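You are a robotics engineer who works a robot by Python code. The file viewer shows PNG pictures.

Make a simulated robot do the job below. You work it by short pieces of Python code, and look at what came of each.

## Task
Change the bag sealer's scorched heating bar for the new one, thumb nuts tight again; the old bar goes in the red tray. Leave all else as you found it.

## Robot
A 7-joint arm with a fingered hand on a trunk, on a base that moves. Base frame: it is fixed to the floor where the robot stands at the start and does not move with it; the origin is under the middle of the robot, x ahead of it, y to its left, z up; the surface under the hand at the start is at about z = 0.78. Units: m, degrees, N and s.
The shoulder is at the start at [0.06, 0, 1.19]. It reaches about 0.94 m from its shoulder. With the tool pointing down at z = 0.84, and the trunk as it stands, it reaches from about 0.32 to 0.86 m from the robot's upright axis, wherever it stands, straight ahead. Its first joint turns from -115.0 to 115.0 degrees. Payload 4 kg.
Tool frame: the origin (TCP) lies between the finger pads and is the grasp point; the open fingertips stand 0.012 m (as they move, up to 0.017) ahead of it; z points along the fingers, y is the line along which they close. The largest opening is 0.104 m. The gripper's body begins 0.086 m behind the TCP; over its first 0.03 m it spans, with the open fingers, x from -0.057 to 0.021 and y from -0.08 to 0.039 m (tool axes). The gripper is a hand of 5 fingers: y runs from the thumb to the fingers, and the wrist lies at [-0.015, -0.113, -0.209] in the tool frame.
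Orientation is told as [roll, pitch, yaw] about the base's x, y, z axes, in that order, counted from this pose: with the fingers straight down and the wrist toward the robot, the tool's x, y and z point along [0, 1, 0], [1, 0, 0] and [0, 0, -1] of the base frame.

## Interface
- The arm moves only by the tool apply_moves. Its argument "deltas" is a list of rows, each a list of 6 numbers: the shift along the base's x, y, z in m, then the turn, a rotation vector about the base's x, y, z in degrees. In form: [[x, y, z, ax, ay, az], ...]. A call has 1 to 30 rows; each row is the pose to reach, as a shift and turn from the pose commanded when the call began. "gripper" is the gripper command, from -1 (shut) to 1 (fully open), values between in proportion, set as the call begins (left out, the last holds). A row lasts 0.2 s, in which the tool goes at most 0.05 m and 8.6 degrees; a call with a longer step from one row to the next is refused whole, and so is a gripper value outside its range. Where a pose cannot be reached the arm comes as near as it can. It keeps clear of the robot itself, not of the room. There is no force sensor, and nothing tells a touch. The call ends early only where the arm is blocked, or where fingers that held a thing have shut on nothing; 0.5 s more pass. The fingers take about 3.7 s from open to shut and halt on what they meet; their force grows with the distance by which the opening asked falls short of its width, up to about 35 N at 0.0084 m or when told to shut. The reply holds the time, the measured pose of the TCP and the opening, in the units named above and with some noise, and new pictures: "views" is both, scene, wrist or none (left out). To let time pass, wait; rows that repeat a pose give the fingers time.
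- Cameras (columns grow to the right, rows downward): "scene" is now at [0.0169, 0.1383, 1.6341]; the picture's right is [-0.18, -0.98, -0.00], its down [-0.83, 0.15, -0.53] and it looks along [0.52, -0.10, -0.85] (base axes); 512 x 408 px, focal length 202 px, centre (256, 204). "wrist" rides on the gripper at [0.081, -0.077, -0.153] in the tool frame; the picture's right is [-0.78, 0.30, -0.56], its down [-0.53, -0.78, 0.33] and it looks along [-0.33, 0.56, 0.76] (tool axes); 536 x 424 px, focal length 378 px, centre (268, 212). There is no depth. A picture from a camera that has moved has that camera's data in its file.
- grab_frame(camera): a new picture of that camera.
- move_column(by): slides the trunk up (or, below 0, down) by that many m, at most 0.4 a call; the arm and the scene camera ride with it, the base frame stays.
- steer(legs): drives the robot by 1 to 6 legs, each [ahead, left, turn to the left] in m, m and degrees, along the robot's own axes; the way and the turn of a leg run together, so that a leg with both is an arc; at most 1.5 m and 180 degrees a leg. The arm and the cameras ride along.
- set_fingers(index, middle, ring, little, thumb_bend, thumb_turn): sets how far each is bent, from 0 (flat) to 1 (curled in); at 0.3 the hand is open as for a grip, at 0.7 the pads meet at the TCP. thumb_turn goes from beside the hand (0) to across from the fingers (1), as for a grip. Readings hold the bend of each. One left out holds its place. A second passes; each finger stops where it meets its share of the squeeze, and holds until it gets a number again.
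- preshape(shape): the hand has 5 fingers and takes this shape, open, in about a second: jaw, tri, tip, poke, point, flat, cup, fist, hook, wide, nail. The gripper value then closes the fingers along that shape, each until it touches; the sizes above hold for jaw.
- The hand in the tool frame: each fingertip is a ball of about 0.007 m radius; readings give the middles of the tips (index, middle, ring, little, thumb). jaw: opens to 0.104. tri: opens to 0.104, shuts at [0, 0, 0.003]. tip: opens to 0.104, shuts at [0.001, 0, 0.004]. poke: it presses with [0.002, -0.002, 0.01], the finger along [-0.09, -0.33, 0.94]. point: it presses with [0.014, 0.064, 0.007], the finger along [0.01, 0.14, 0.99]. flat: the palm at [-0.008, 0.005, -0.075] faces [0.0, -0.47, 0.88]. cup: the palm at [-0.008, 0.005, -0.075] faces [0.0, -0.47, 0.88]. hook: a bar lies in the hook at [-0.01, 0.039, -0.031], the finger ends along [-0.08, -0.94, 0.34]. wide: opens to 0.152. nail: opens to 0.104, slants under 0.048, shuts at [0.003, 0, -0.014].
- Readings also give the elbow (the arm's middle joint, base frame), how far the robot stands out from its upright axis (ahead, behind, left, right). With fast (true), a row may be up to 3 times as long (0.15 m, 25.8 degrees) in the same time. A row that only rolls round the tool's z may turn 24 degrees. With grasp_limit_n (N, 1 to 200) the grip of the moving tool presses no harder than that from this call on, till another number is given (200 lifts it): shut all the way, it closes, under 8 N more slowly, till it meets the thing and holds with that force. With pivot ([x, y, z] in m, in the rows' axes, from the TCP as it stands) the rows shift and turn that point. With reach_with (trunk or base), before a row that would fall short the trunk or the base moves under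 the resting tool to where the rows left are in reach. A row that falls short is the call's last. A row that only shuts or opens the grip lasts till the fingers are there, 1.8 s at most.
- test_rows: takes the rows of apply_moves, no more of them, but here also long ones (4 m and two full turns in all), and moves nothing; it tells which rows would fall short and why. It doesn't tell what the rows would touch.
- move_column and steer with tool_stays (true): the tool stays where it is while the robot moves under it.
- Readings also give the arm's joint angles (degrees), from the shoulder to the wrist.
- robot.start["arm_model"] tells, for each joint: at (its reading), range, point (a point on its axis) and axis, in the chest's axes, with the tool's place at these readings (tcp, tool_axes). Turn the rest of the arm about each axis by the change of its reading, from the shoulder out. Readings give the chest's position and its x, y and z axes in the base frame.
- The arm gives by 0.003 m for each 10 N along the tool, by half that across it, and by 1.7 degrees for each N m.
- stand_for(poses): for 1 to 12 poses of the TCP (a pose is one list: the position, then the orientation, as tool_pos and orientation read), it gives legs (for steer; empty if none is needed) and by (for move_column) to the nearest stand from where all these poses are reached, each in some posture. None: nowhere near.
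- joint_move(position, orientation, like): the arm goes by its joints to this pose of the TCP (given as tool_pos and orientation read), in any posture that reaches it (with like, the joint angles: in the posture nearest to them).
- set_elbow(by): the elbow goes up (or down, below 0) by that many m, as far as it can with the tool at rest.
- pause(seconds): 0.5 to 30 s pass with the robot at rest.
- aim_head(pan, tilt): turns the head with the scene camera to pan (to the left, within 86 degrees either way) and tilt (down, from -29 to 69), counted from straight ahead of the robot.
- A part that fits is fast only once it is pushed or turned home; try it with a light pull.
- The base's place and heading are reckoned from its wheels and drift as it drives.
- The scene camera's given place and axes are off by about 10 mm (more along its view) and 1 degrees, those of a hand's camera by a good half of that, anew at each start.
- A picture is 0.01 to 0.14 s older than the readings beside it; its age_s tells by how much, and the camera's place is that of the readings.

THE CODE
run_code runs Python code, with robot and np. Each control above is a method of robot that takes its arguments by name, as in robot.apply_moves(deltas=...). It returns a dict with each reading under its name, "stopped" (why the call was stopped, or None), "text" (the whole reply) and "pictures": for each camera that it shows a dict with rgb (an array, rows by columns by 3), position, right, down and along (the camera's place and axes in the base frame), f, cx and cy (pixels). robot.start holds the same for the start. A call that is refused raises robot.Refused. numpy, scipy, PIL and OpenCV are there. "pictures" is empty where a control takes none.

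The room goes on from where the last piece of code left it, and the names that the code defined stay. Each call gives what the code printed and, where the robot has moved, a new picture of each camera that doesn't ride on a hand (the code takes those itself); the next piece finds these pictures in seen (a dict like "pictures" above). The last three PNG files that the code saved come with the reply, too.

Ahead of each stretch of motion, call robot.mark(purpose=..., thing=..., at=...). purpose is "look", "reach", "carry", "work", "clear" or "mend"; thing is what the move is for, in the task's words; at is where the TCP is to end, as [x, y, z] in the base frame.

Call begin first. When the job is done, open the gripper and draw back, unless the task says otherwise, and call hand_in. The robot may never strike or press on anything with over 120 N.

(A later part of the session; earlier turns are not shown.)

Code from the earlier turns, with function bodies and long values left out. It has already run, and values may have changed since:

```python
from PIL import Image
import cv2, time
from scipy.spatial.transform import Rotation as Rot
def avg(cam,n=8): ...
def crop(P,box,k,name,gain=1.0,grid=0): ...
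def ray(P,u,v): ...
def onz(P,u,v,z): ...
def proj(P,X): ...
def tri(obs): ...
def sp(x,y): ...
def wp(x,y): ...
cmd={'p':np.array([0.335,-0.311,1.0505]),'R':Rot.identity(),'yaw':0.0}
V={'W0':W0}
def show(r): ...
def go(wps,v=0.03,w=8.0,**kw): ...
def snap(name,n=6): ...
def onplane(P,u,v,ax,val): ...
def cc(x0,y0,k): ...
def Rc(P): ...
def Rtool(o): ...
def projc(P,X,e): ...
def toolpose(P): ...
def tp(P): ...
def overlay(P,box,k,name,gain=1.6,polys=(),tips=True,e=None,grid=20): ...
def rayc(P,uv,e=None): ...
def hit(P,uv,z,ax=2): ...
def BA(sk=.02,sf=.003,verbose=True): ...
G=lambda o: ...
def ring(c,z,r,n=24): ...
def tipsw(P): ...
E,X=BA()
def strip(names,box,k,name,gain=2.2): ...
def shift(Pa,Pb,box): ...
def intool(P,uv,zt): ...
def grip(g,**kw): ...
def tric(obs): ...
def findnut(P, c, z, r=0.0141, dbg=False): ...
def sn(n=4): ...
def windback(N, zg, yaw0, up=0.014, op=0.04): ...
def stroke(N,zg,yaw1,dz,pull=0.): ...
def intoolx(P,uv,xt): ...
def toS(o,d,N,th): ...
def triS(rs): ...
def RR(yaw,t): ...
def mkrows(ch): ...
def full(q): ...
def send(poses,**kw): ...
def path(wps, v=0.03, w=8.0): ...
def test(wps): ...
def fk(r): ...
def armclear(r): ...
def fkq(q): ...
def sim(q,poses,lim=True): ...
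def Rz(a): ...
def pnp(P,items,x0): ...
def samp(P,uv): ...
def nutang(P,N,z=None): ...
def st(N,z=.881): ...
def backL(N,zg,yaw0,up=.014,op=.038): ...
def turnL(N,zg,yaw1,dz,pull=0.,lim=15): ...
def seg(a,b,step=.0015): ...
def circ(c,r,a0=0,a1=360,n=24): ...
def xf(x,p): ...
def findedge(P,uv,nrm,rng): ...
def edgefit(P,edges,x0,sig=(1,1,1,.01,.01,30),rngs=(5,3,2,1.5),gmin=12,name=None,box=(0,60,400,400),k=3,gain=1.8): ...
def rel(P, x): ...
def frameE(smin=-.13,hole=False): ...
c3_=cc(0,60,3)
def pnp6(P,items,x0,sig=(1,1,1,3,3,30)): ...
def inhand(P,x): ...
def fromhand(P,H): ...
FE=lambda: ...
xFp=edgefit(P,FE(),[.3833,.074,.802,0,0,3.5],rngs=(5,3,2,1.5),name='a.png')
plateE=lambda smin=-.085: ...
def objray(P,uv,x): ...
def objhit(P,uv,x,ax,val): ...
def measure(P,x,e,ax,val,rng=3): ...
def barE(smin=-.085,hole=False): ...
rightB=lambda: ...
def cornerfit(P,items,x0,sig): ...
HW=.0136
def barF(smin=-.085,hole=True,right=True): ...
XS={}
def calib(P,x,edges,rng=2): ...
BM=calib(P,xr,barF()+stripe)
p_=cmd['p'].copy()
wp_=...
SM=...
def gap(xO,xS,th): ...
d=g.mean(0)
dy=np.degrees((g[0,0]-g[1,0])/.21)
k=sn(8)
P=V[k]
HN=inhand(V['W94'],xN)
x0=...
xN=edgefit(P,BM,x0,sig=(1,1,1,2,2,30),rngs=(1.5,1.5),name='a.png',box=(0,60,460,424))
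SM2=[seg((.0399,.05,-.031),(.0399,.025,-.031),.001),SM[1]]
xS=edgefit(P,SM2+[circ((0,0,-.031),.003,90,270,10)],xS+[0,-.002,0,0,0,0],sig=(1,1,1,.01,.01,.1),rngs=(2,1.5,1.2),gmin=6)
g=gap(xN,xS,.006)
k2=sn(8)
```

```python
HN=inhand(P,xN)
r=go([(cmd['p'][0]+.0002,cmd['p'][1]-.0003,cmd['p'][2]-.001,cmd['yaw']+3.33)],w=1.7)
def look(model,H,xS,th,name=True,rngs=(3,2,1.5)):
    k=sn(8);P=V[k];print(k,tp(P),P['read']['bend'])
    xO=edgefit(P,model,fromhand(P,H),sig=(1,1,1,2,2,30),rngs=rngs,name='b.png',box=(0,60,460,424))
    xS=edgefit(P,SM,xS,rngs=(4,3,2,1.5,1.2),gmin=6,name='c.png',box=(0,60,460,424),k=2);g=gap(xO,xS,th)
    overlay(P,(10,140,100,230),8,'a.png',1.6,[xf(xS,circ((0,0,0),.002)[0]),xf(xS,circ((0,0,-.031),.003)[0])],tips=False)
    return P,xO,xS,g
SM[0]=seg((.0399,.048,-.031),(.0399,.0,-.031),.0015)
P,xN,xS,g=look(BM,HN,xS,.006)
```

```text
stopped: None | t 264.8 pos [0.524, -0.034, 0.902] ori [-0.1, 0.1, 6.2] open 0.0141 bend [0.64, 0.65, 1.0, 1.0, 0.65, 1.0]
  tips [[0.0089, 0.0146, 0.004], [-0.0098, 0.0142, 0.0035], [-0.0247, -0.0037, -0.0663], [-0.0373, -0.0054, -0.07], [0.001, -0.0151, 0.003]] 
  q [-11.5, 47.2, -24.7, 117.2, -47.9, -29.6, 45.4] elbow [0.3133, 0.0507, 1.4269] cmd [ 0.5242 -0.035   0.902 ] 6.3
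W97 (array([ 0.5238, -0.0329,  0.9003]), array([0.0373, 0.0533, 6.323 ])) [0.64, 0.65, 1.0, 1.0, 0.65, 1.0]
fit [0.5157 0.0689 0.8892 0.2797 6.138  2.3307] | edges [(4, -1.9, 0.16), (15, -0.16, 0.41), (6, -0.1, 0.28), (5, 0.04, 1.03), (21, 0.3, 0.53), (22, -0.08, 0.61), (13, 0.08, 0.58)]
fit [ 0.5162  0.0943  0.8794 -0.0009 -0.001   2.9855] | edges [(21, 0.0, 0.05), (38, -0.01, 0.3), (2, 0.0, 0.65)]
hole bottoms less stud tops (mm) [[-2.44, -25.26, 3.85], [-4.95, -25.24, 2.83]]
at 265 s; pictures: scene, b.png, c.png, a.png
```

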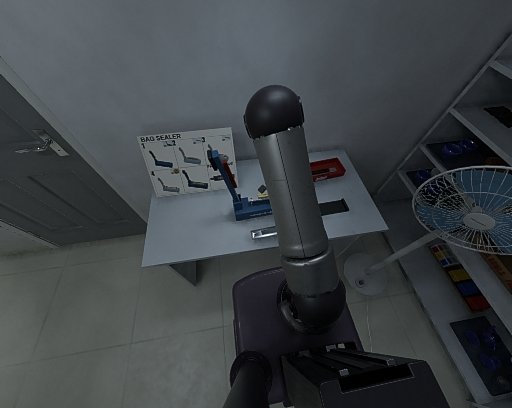

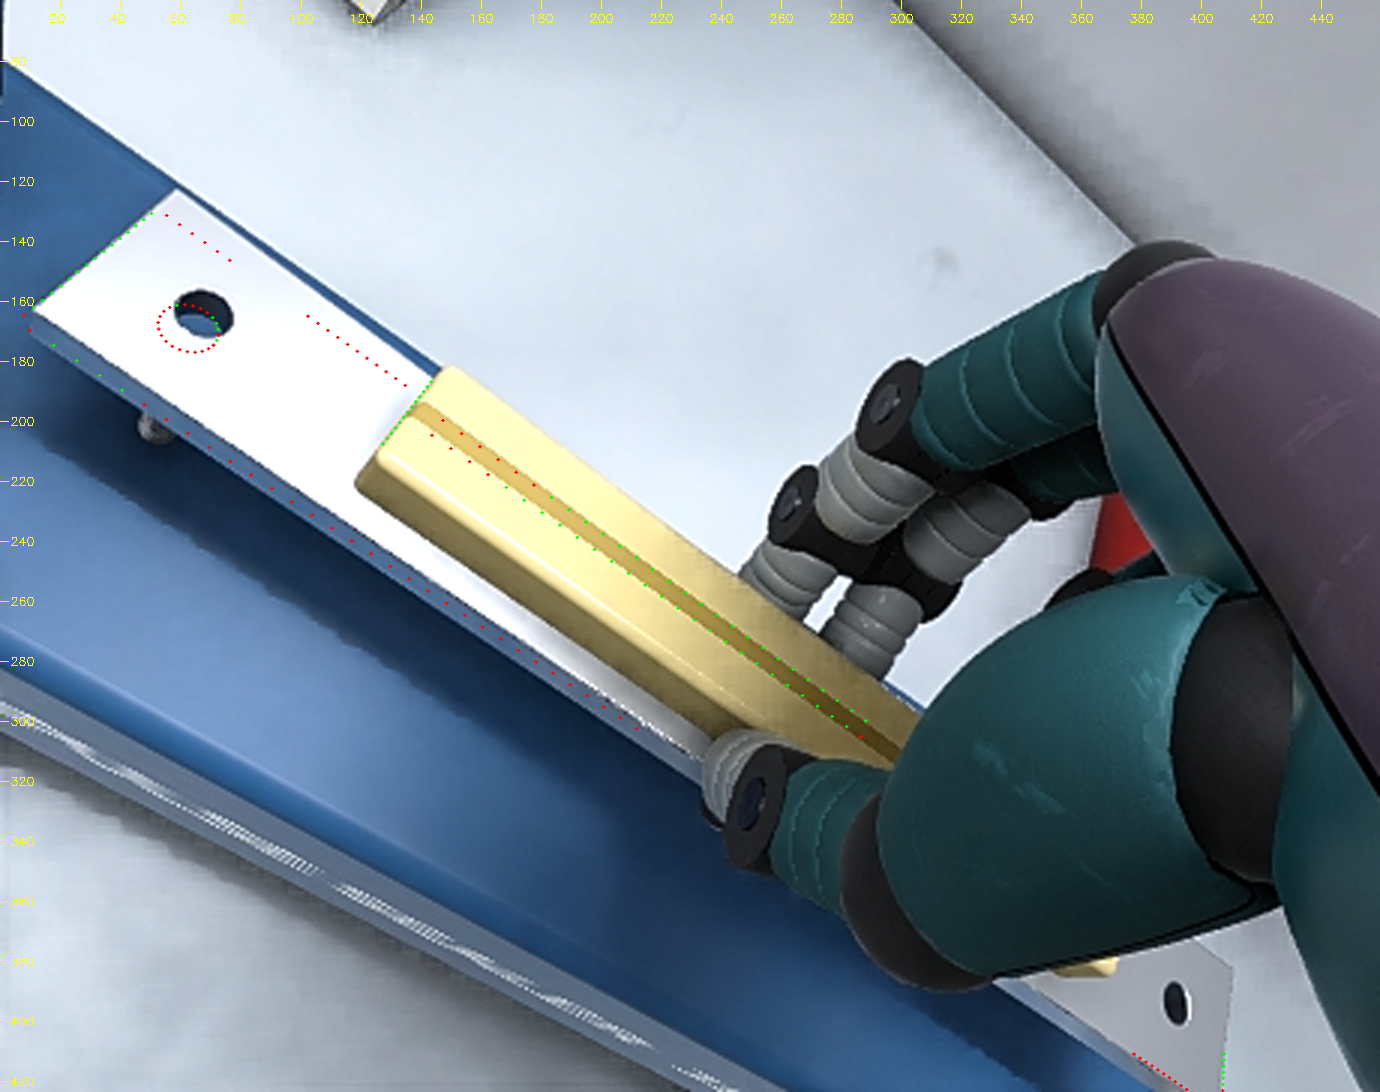

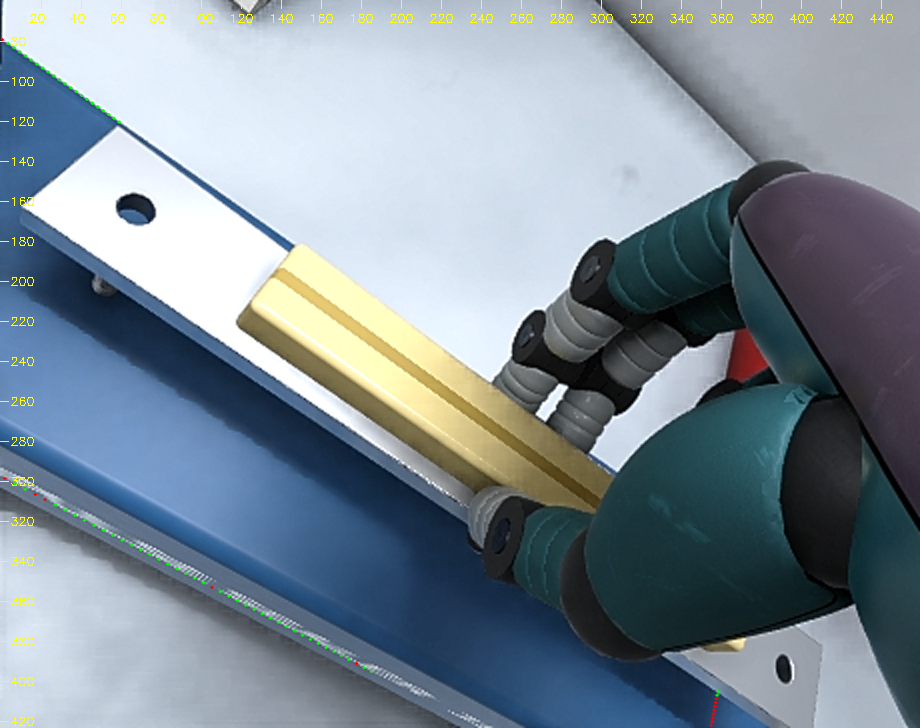

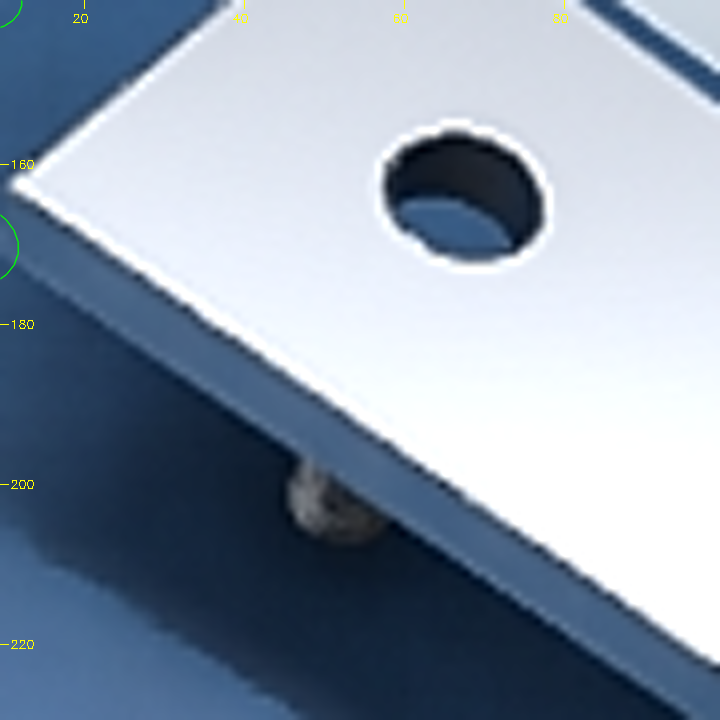

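```python
def blob(P,uv,R,amin,amax):
    u,v=int(uv[0]),int(uv[1]);x0,y0=max(0,u-R),max(0,v-R);a=P['rgb'][y0:v+R,x0:u+R,0]
    best=None
    for fr in (.55,.45,.65):
        m=(a<fr*np.percentile(a,70)).astype(np.uint8);n,lab,s_,cen=cv2.connectedComponentsWithStats(m,connectivity=4)
        c_=[(np.linalg.norm(cen[i]+[x0,y0]-uv),i) for i in range(1,n) if amin<s_[i,4]<amax and s_[i,4]>.6*s_[i,2]*s_[i,3] and s_[i,0]>0 and s_[i,1]>0]
        if c_: return cen[min(c_)[1]]+[x0,y0]
def fitheld(P,model,H,**kw):
    x0=fromhand(P,H);L=blob(P,projc(P,x0[:3],E),32,150,480);Rr=blob(P,projc(P,xf(x0,np.array([0,-.21,0])),E),26,45,160);print('holes',L,Rr)
    it=[((0,-.103,0),projc(P,xf(x0,np.array([0,-.103,0])),E))]
    if L is not None: it.append(((0,0,0),L))
    if Rr is not None: it.append(((0,-.21,0),Rr))
    x0=pnp6(P,it,x0,sig=(1,1,.0003,.1,.1,10))
    return edgefit(P,model,x0,sig=(1,1,1,1,1,30),rngs=(2.5,2,1.5,1.5),**kw)
def look(model,H,xS,th,base=True):
    k=sn(8);P=V[k];print(k,tp(P),P['read']['bend'])
    xO=fitheld(P,model,H,name='b.png',box=(0,60,460,424));print(rel(P,xO))
    xS=edgefit(P,SM,[.516,.069,.8808,0,0,3.],sig=(.003,.002,.002,.01,.01,.3),rngs=(4,3,2,1.5,1.2),gmin=6,name='c.png',box=(0,60,460,424),k=2);g=gap(xO,xS,th)
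    overlay(P,(10,140,100,230),8,'a.png',1.6,[xf(xS,circ((0,0,0),.002)[0]),xf(xS,circ((0,0,-.031),.003)[0])],tips=False)
    return P,xO,xS,g
xN=fitheld(P,BM,HN);print(rel(P,xN));HN=inhand(P,xN)
r=send([(*cmd['p'],5.3),(*cmd['p'],4.3),(*cmd['p'],4.3)],gripper=G(.0132),grasp_limit_n=200);show(r)
P,xN,xS,g=look(BM,HN,xS,.006);HN=inhand(P,xN)
```

```text
holes [ 67.5139 164.1753] [391.4138 394.046 ]
fit [ 0.519   0.069   0.889   0.0308 -1.9869  1.4176] | edges [(6, 0.11, 0.0), (11, 0.01, 0.04), (32, 0.0, 0.07), (16, 0.11, 0.05), (8, 0.06, 0.15), (5, -0.0, 0.17), (24, 0.1, 0.26), (27, -0.09, 0.09), (27, 0.01, 0.1), (13, 0.08, 0.63)]
(array([ 0.0027, -0.102 ,  0.0113]), array([-0.0018, -2.0431, -4.9043]))
stopped: None | t 266.0 pos [0.5245, -0.0338, 0.9016] ori [0.1, 0.1, 4.3] open 0.0138 bend [0.65, 0.65, 0.97, 0.98, 0.64, 1.0]
  tips [[0.0085, 0.0138, 0.0041], [-0.0093, 0.0125, 0.0041], [-0.0248, -0.0065, -0.0588], [-0.0365, -0.007, -0.0655], [0.001, -0.0151, 0.003]] 
  q [-12.3, 47.3, -25.0, 117.3, -45.7, -28.6, 45.7] elbow [0.3114, 0.0579, 1.4278] cmd [ 0.5242 -0.035   0.902 ] 4.3
W98 (array([ 0.5244, -0.0332,  0.9006]), array([-0.0444,  0.233 ,  4.2913])) [0.65, 0.65, 0.97, 0.98, 0.64, 1.0]
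holes None None
fit [ 0.5231  0.0759  0.8922 -0.0629 -1.8138 -0.7989] | edges [(7, 0.17, 0.79), (1, -0.02, 0.0), (2, 0.0, 0.04)]
(array([ 0.0032, -0.1091,  0.0081]), array([ 0.002 , -2.042 , -5.0925]))
fit [ 0.5168  0.0689  0.8813 -0.      0.      2.9848] | edges [(32, 0.01, 0.05), (45, -0.04, 0.32), (3, 0.06, 0.09)]
hole bottoms less stud tops (mm) [[6.76, 6.68, 4.91], [-7.11, 7.13, 5.14]]
at 266 s; pictures: scene, b.png, c.png, a.png
```

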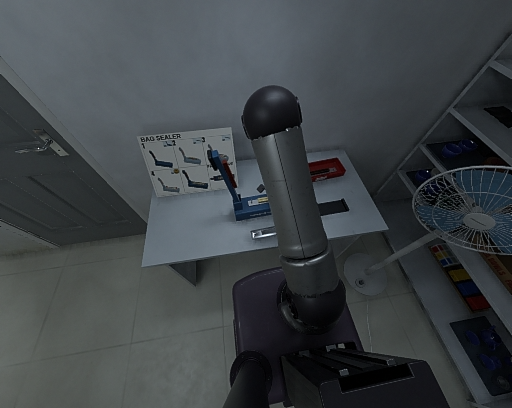

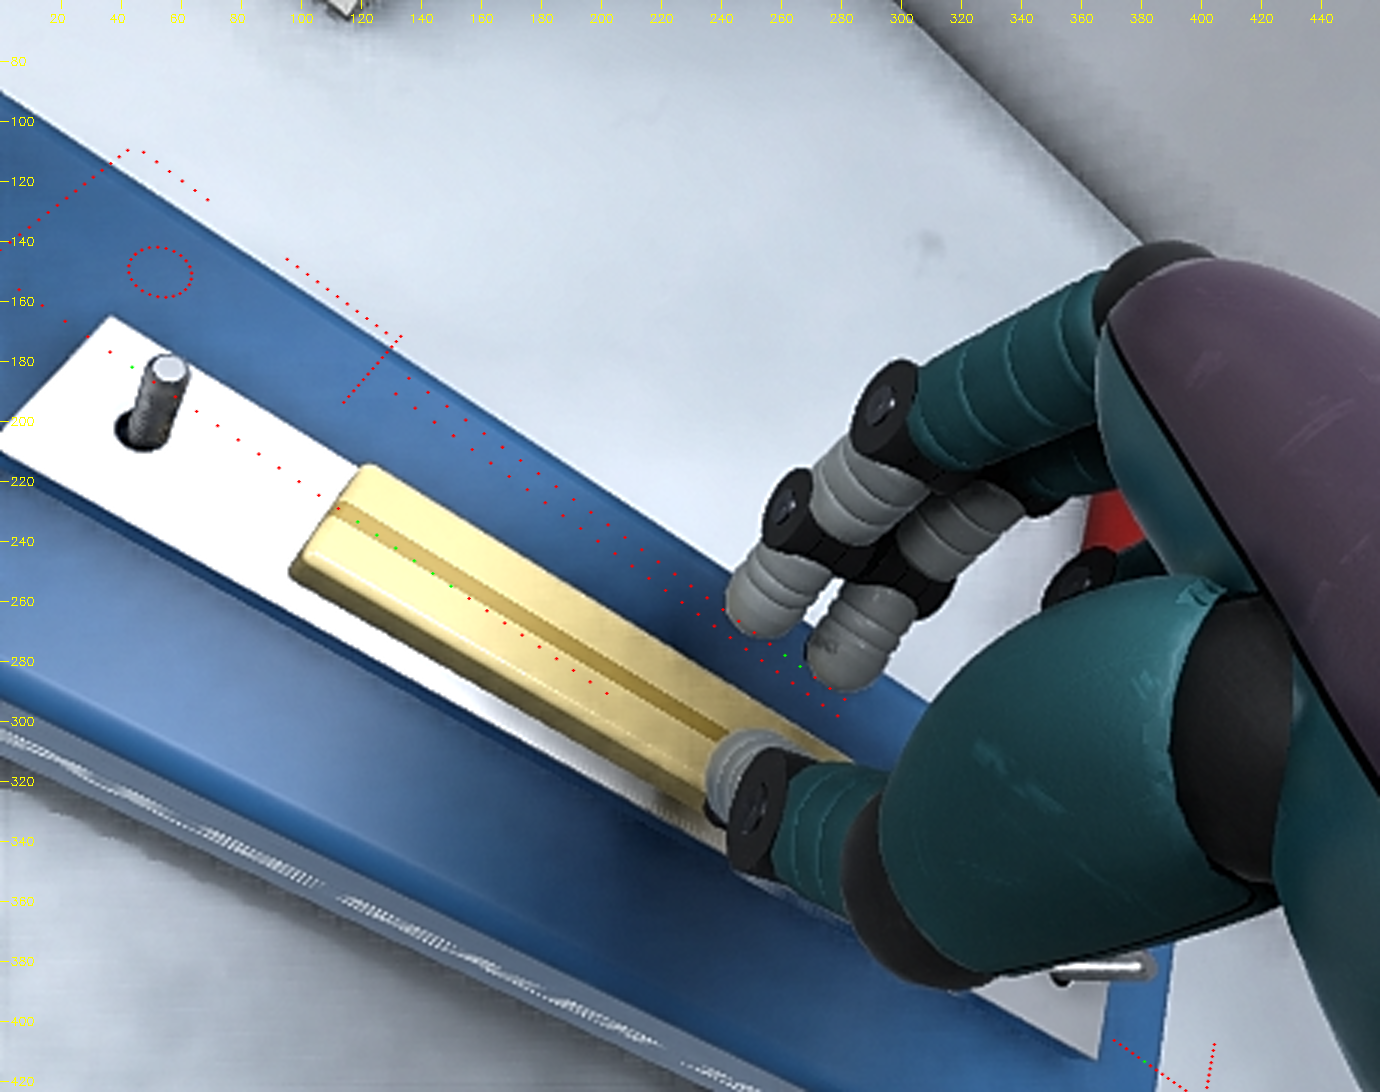

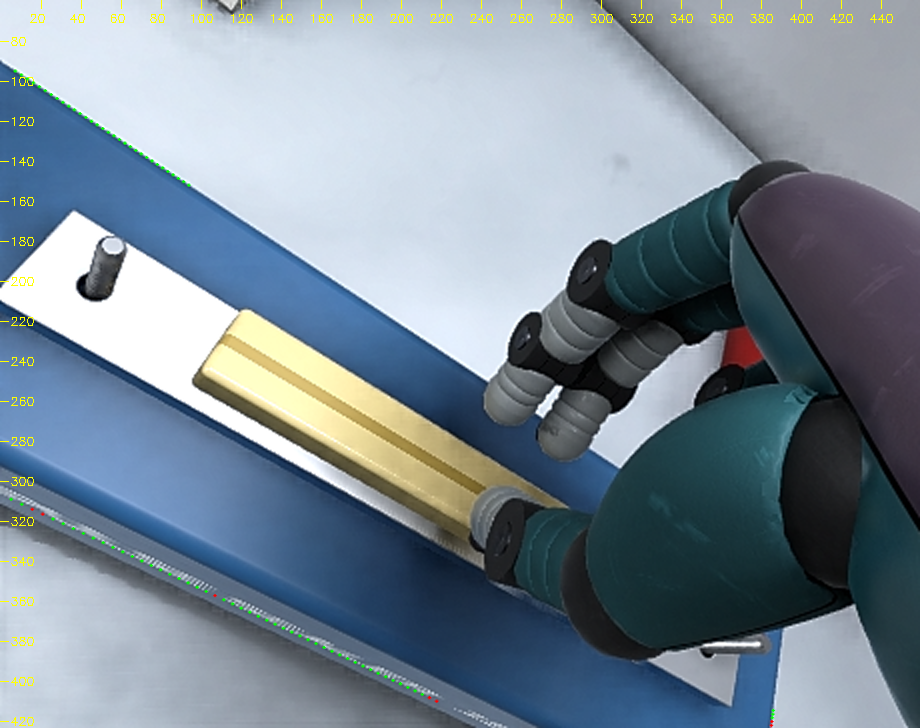

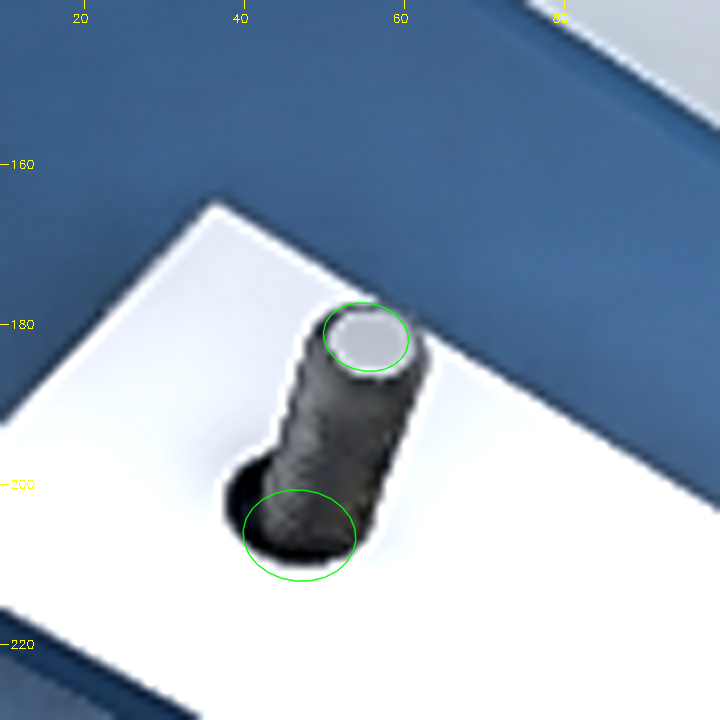

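```python
xs_,res=cornerfit(P,[((0,0,0),cc(10,140,8)(371,342)),((0,-.21,0),c3_(1150,966))],[.516,.068,.88,0,0,3],(1,1,1,.01,.01,5));print(xs_,res)
x,res=cornerfit(P,[((0,0,0),cc(10,140,8)(296,507)),((HW,.0147,0),c3_(111,316)),((-HW,-.2247,0),c3_(1097,1059))],[.516,.068,.857,0,0,3],(1,1,1,.01,.01,5));print(x,res)
xN=edgefit(P,barF(hole=False),x,rngs=(2,1.5));gap(xN,xs_,0)
x6=edgefit(P,[e for i,e in enumerate(BM) if i not in(6,9)],xN,sig=(1,1,1,2,2,30),rngs=(2,1.5));gap(x6,xs_,0)
xo=edgefit(V['W85'],barF(hole=False),[.515,.0674,.8574,0,0,3.1],rngs=(2,1.5));gap(xo,XS['W85'],0)
crop(P,(0,130,420,424),3,'a.png',1.5,20);
```

```text
[ 0.5169  0.0686  0.881  -0.      0.      3.0648] [ 0. -0. -0.  0.]
[ 0.516   0.069   0.8568 -0.     -0.      3.1283] [ 0.6 -0.1 -0.5  0.  -0.1  0.1]
fit [ 0.516   0.0689  0.8568  0.0011 -0.0005  3.0422] | edges [(6, 0.3, 0.12), (11, 0.2, 0.04), (31, -0.1, 0.06), (14, -0.01, 0.09), (15, -0.0, 0.1), (9, 0.11, 0.11)]
hole bottoms less stud tops (mm) [[-0.91, 0.35, -24.13], [-1.0, 0.35, -24.13]]
fit [ 0.5153  0.0685  0.8589  0.6271 -2.9114  3.2911] | edges [(6, 0.01, 0.12), (11, 0.02, 0.04), (31, 0.01, 0.1), (14, -0.01, 0.08), (15, -0.1, 0.15), (9, -0.01, 0.19), (25, -0.04, 0.2), (24, -0.04, 0.06)]
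hole bottoms less stud tops (mm) [[-1.62, -0.06, -22.04], [-0.67, -0.04, -24.33]]
fit [ 0.515   0.0674  0.8576  0.0009 -0.0004  3.0342] | edges [(3, 0.18, 0.05), (11, 0.19, 0.05), (30, -0.1, 0.1), (10, 0.0, 0.06), (15, 0.02, 0.06), (9, 0.02, 0.12)]
hole bottoms less stud tops (mm) [[-1.04, -0.06, -23.85], [-0.83, -0.06, -23.85]]
at 266 s; pictures: a.png
```

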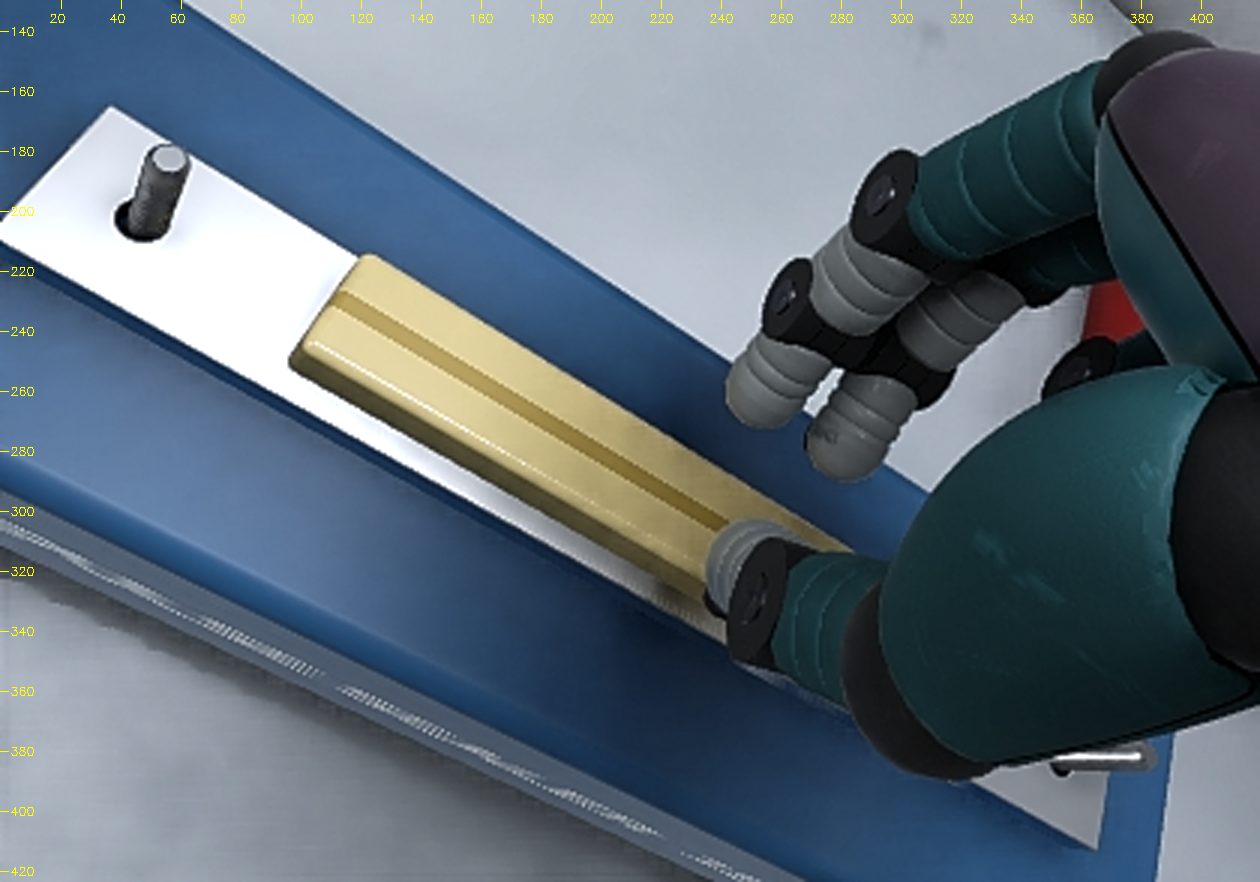

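```python
XS['W98']=xs_
PF=np.array([.3908,-.0302])
robot.mark(purpose='reach',thing='clamp frame',at=[*PF,0.803])
r=go([(.50,-.034,.908,4.1),(.42,-.031,.897,3.7),(.395,-.0303,.872,3.6),(*PF,.818,3.6,.02),(*PF,.8030,3.6,.004)],v=.028,gripper=G(.058))
k=sn(8);P=V[k];print(k,tp(P))
FR=[seg((-.021,-.205,0),(-.021,-.224,0)),seg((-.019,-.2267,0),(-.008,-.2267,0),.001)]
xF=edgefit(P,FE(),xFp,rngs=(6,4,3,2,1.5));print(rel(P,xF))
xF=edgefit(P,FE()+FR,xF,rngs=(3,2,1.5),name='a.png',box=(0,60,460,424));print(rel(P,xF))
```

```text
stopped: None | t 269.1 pos [0.3896, -0.0306, 0.8044] ori [-0.1, 0.2, 3.9] open 0.0564 bend [0.48, 0.47, 0.95, 0.96, 0.49, 1.0]
  tips [[0.0086, 0.0357, 0.0043], [-0.0092, 0.0359, 0.0036], [-0.025, -0.0067, -0.0567], [-0.0361, -0.0077, -0.0619], [0.0004, -0.0366, 0.0028]] 
  q [-16.3, 68.7, -25.4, 132.0, -20.0, -59.1, 27.3] elbow [0.3718, 0.0936, 1.3178] cmd [ 0.3908 -0.0302  0.803 ] 3.6
W99 (array([ 0.3889, -0.0297,  0.8025]), array([0.0203, 0.2455, 3.8051]))
fit [0.3831 0.0744 0.8005 0.0013 0.0024 3.5106] | edges [(66, -0.19, 0.11), (61, 0.2, 0.07), (16, 0.45, 0.25), (33, -0.91, 0.12), (11, -0.62, 0.07), (42, 0.3, 0.06)]
(array([-0.0005, -0.1043,  0.0021]), array([-0.0177, -0.2432, -0.2944]))
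fit [0.3831 0.0744 0.8006 0.0013 0.0039 3.421 ] | edges [(66, -0.2, 0.09), (61, 0.29, 0.13), (16, 0.41, 0.23), (33, -0.81, 0.08), (11, -0.6, 0.07), (42, 0.4, 0.08), (10, -0.31, 0.24)]
(array([-0.0004, -0.1043,  0.002 ]), array([-0.0173, -0.2417, -0.384 ]))
at 269 s; pictures: scene, a.png
```

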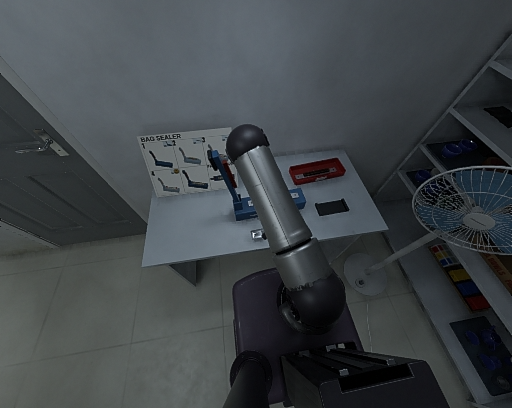

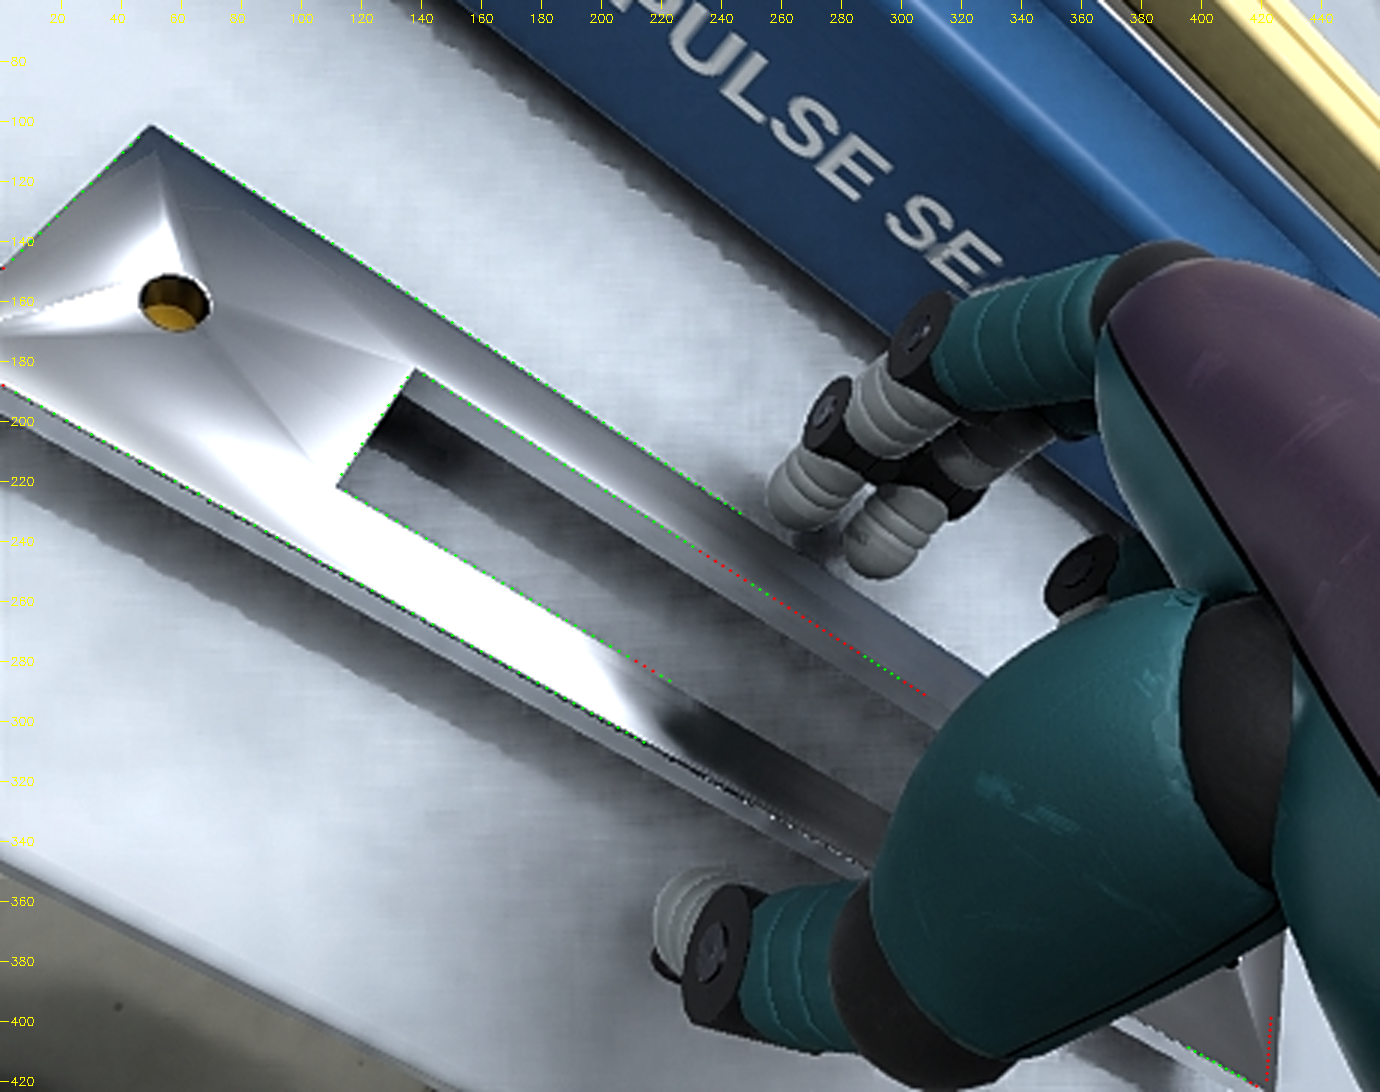

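```python
q=(PF[0]+.001,PF[1],.8018,3.4)
r=send([q]*6,gripper=G(.034));show(r)
k=sn(8);P=V[k];print(k,tp(P))
crop(P,(0,60,460,424),3,'a.png',1.8,20);
Image.fromarray(np.hstack([crop(P,(30,135,90,190),10,None,1.5),crop(P,(380,369,440,424),10,None,2.5)])).save('b.png')
```

```text
stopped: None | t 270.9 pos [0.3918, -0.0307, 0.8032] ori [-0.1, 0.3, 3.2] open 0.0367 bend [0.55, 0.55, 1.0, 1.0, 0.56, 1.0]
  tips [[0.0089, 0.0259, 0.0034], [-0.0089, 0.0257, 0.004], [-0.0255, -0.0061, -0.0645], [-0.0366, -0.0064, -0.0696], [-0.0002, -0.0264, 0.0032]] 
  q [-16.3, 68.9, -25.2, 131.7, -19.5, -58.7, 27.5] elbow [0.3755, 0.0906, 1.3163] cmd [ 0.3918 -0.0302  0.8018] 3.4
W100 (array([ 0.3901, -0.03  ,  0.8018]), array([0.0287, 0.3915, 3.3258]))
at 271 s; pictures: scene, a.png, b.png
```

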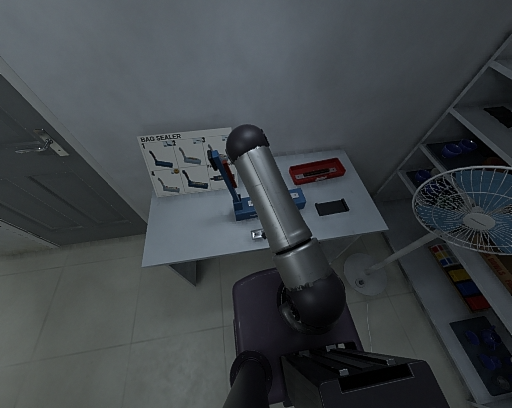

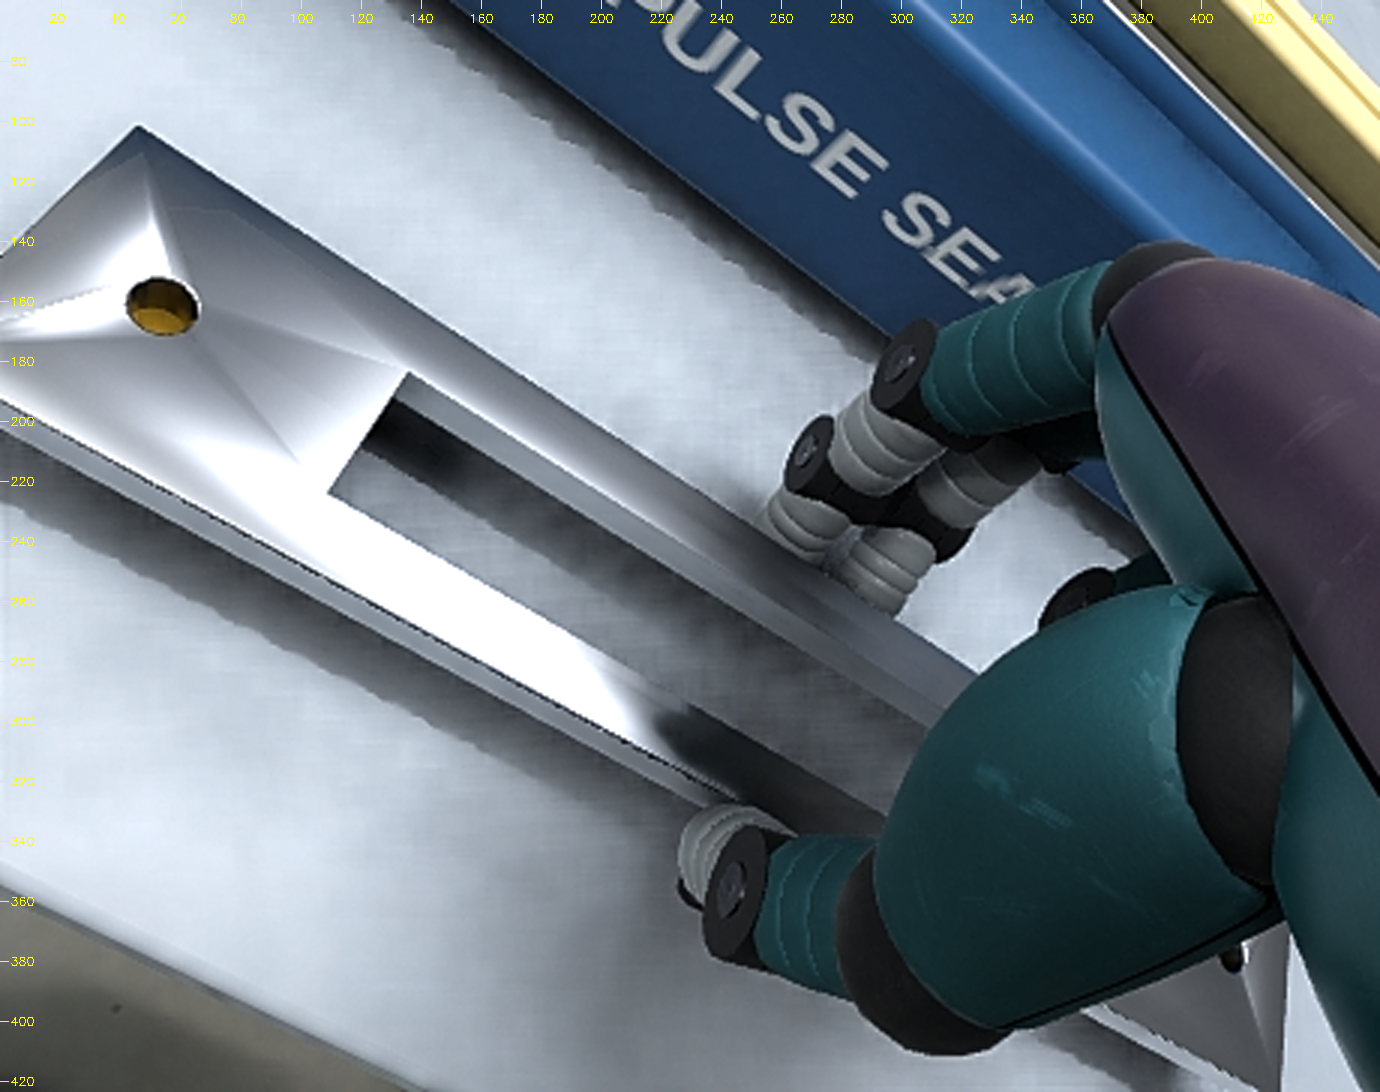

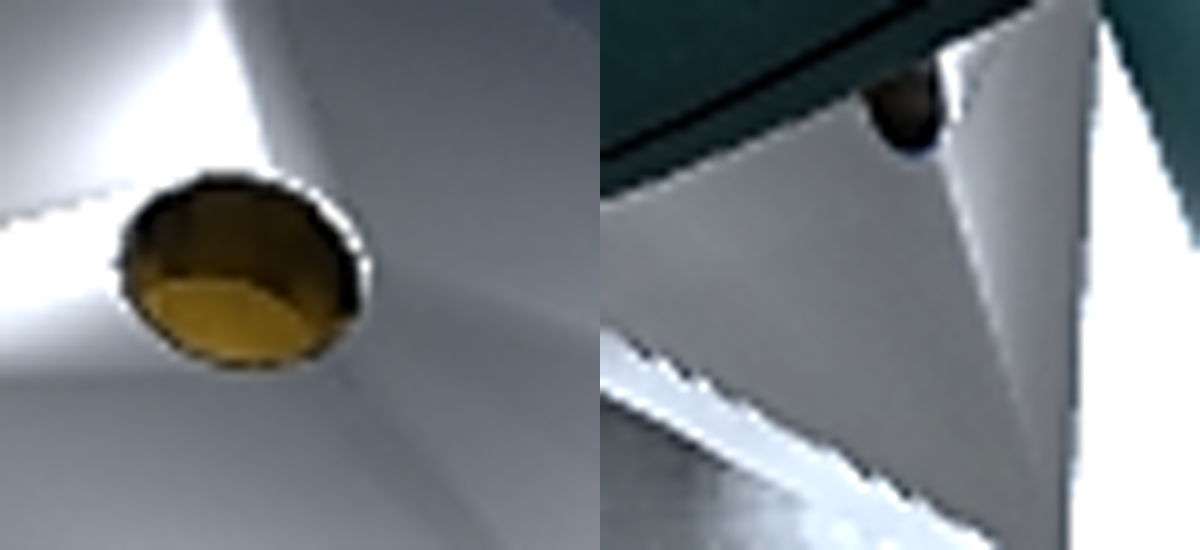

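```python
xr,res=cornerfit(P,[((0,0,0),cc(30,135,10)(244,271)),((0,-.21,0),cc(380,369,10)(308,81))],[.383,.074,.802,0,0,3.4],(1,1,1,.01,.01,5));print(xr,rel(P,xr))
FM=calib(P,xr,[seg((.0207,.014,0),(.0207,-.08,0),.003),seg((-.0207,.012,0),(-.0207,-.085,0),.003),seg((-.016,.0165,0),(.018,.0165,0)),seg((-.0104,-.032,0),(-.0104,-.07,0),.002),seg((-.008,-.029,0),(.008,-.029,0),.001),seg((.0106,-.032,0),(.0106,-.08,0),.002),seg((-.0207,-.185,0),(-.0207,-.218,0)),seg((-.016,-.2265,0),(.003,-.2265,0),.001),circ((0,0,0),.0039)],rng=2.5)
HF=inhand(P,xr)
robot.mark(purpose='carry',thing='clamp frame',at=[.523,-.036,0.866])
r=go([(q[0],q[1],.822,3.4,.005)])
k=sn(8);P=V[k];print(k,tp(P))
xF=edgefit(P,FM,fromhand(P,HF),sig=(1,1,1,1,1,30),rngs=(4,3,2,1.5),name='a.png',box=(0,60,460,424));print(rel(P,xF))
```

```text
[0.382  0.0741 0.8035 0.     0.     3.2624] (array([ 0.0022, -0.1043, -0.0016]), array([-0.0282, -0.3916, -0.0632]))
31 [-0.01 -0.03]; 31 [0.01 0.28]; 17 [0.25 0.17]; 19 [-0.52 -0.62]; 16 [-0.04 -0.06]; 24 [0.23 0.42]; 22 [-0.28 -0.17]; 19 [0.2  0.32]; 24 [-0.07 -0.05]; 
stopped: None | t 272.6 pos [0.391, -0.0309, 0.8215] ori [-0.1, 0.3, 3.2] open 0.0364 bend [0.55, 0.56, 1.0, 1.0, 0.55, 1.0]
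  tips [[0.0089, 0.0259, 0.0034], [-0.0089, 0.0257, 0.004], [-0.0251, -0.0042, -0.0661], [-0.0365, -0.0058, -0.0709], [-0.0002, -0.0264, 0.0032]] 
  q [-16.5, 64.6, -26.4, 133.8, -21.6, -56.8, 27.8] elbow [0.3623, 0.0939, 1.339] cmd [ 0.3918 -0.0302  0.822 ] 3.4
W101 (array([ 0.3898, -0.0296,  0.8212]), array([-0.0414,  0.4456,  3.3365]))
fit [ 0.3803  0.0745  0.8216 -0.5287  0.4171  3.8988] | edges [(31, 0.0, 0.08), (29, -0.1, 0.06), (13, 0.0, 0.09), (19, 0.1, 0.06), (16, -0.0, 0.08), (24, -0.05, 0.12), (22, -0.01, 0.21), (19, -0.01, 0.13), (24, 0.2, 0.36)]
(array([ 0.0024, -0.1044, -0.0014]), array([-0.4916, -0.0289,  0.5623]))
at 273 s; pictures: scene, a.png
```

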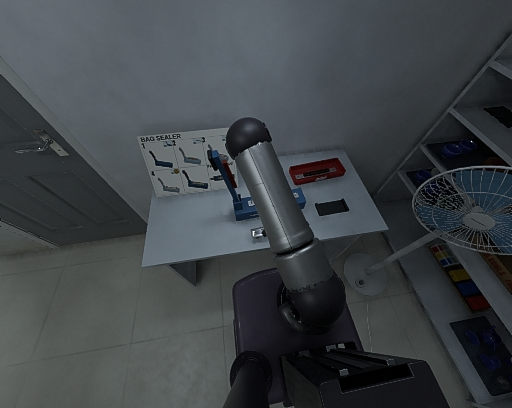

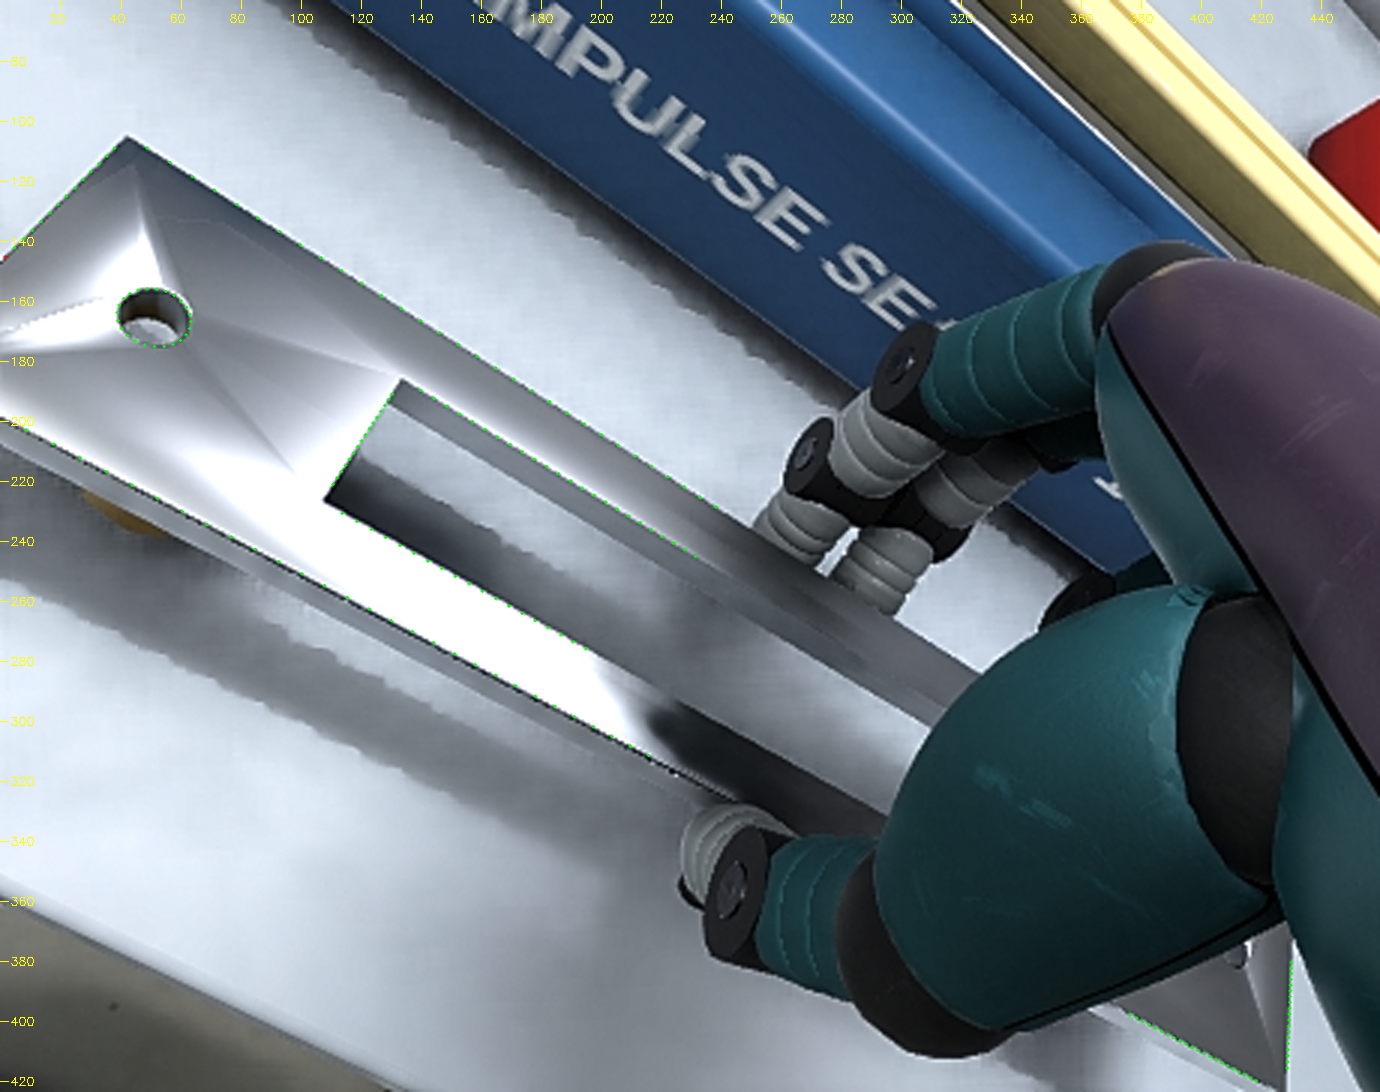

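```python
HF=inhand(P,xF)
wp_=[(.397,-.0305,.875,3.2,.02),(.42,-.032,.902,3.0,.022),(.505,-.036,.905,2.5,.025),(.5248,-.037,.8945,2.45,.008)]
assert test(wp_)
r=go(wp_)
SM[0]=seg((.0399,.05,-.031),(.0399,.032,-.031),.001);SM[2]=seg((-.022,-.2507,-.031),(-.01,-.2507,-.031),.001)
def look(model,H,th):
    k=sn(8);P=V[k];print(k,tp(P),P['read']['bend'])
    xO=edgefit(P,model,fromhand(P,H),sig=(1,1,1,1,1,30),rngs=(3,2,1.5,1.5),name='b.png',box=(0,60,460,424));print(rel(P,xO))
    xS=edgefit(P,SM,[.516,.069,.8808,0,0,3.],sig=(.003,.002,.002,.01,.01,.3),rngs=(4,3,2,1.5,1.2),gmin=6,name='c.png',box=(0,60,460,424),k=2);g=gap(xO,xS,th)
    overlay(P,(10,130,100,220),8,'a.png',1.6,[xf(xS,circ((0,0,0),.002)[0]),xf(xS,circ((0,0,-.024),.003)[0])],tips=False)
    return P,xO,xS,g
P,xF,xS,g=look(FM,HF,.0085)
```

```text
every row is in reach
stopped: None | t 275.5 pos [0.5251, -0.0369, 0.8953] ori [-0.2, 0.2, 2.5] open 0.0366 bend [0.56, 0.56, 1.0, 1.0, 0.56, 1.0]
  tips [[0.0087, 0.0251, 0.0053], [-0.0089, 0.0257, 0.004], [-0.0251, -0.0042, -0.0661], [-0.0365, -0.0058, -0.0709], [-0.0002, -0.0264, 0.0032]] 
  q [-13.3, 48.8, -25.7, 117.1, -42.4, -28.8, 45.1] elbow [0.3169, 0.0639, 1.4233] cmd [ 0.5248 -0.037   0.8945] 2.5
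W102 (array([ 0.5242, -0.0361,  0.894 ]), array([-0.1498,  0.2124,  2.5128])) [0.56, 0.56, 1.0, 1.0, 0.56, 1.0]
fit [ 0.5164  0.068   0.8964  0.6503 -0.6531  2.8927] | edges [(31, -0.0, 0.05), (29, -0.09, 0.06), (13, -0.41, 0.53), (19, 0.11, 0.06), (16, 0.0, 0.08), (24, 0.0, 0.23), (17, -0.09, 0.42), (19, 0.0, 0.14), (24, -0.01, 0.27)]
(array([ 0.0025, -0.1043, -0.0013]), array([ 0.7987, -0.8665,  0.3776]))
fit [0.5153 0.0694 0.882  0.0001 0.0001 3.0307] | edges [(9, -0.01, 0.04), (46, -0.05, 0.4), (4, 0.01, 0.16)]
hole bottoms less stud tops (mm) [[1.13, -1.33, 5.93], [0.65, -1.32, 3.55]]
at 275 s; pictures: scene, b.png, c.png, a.png
```

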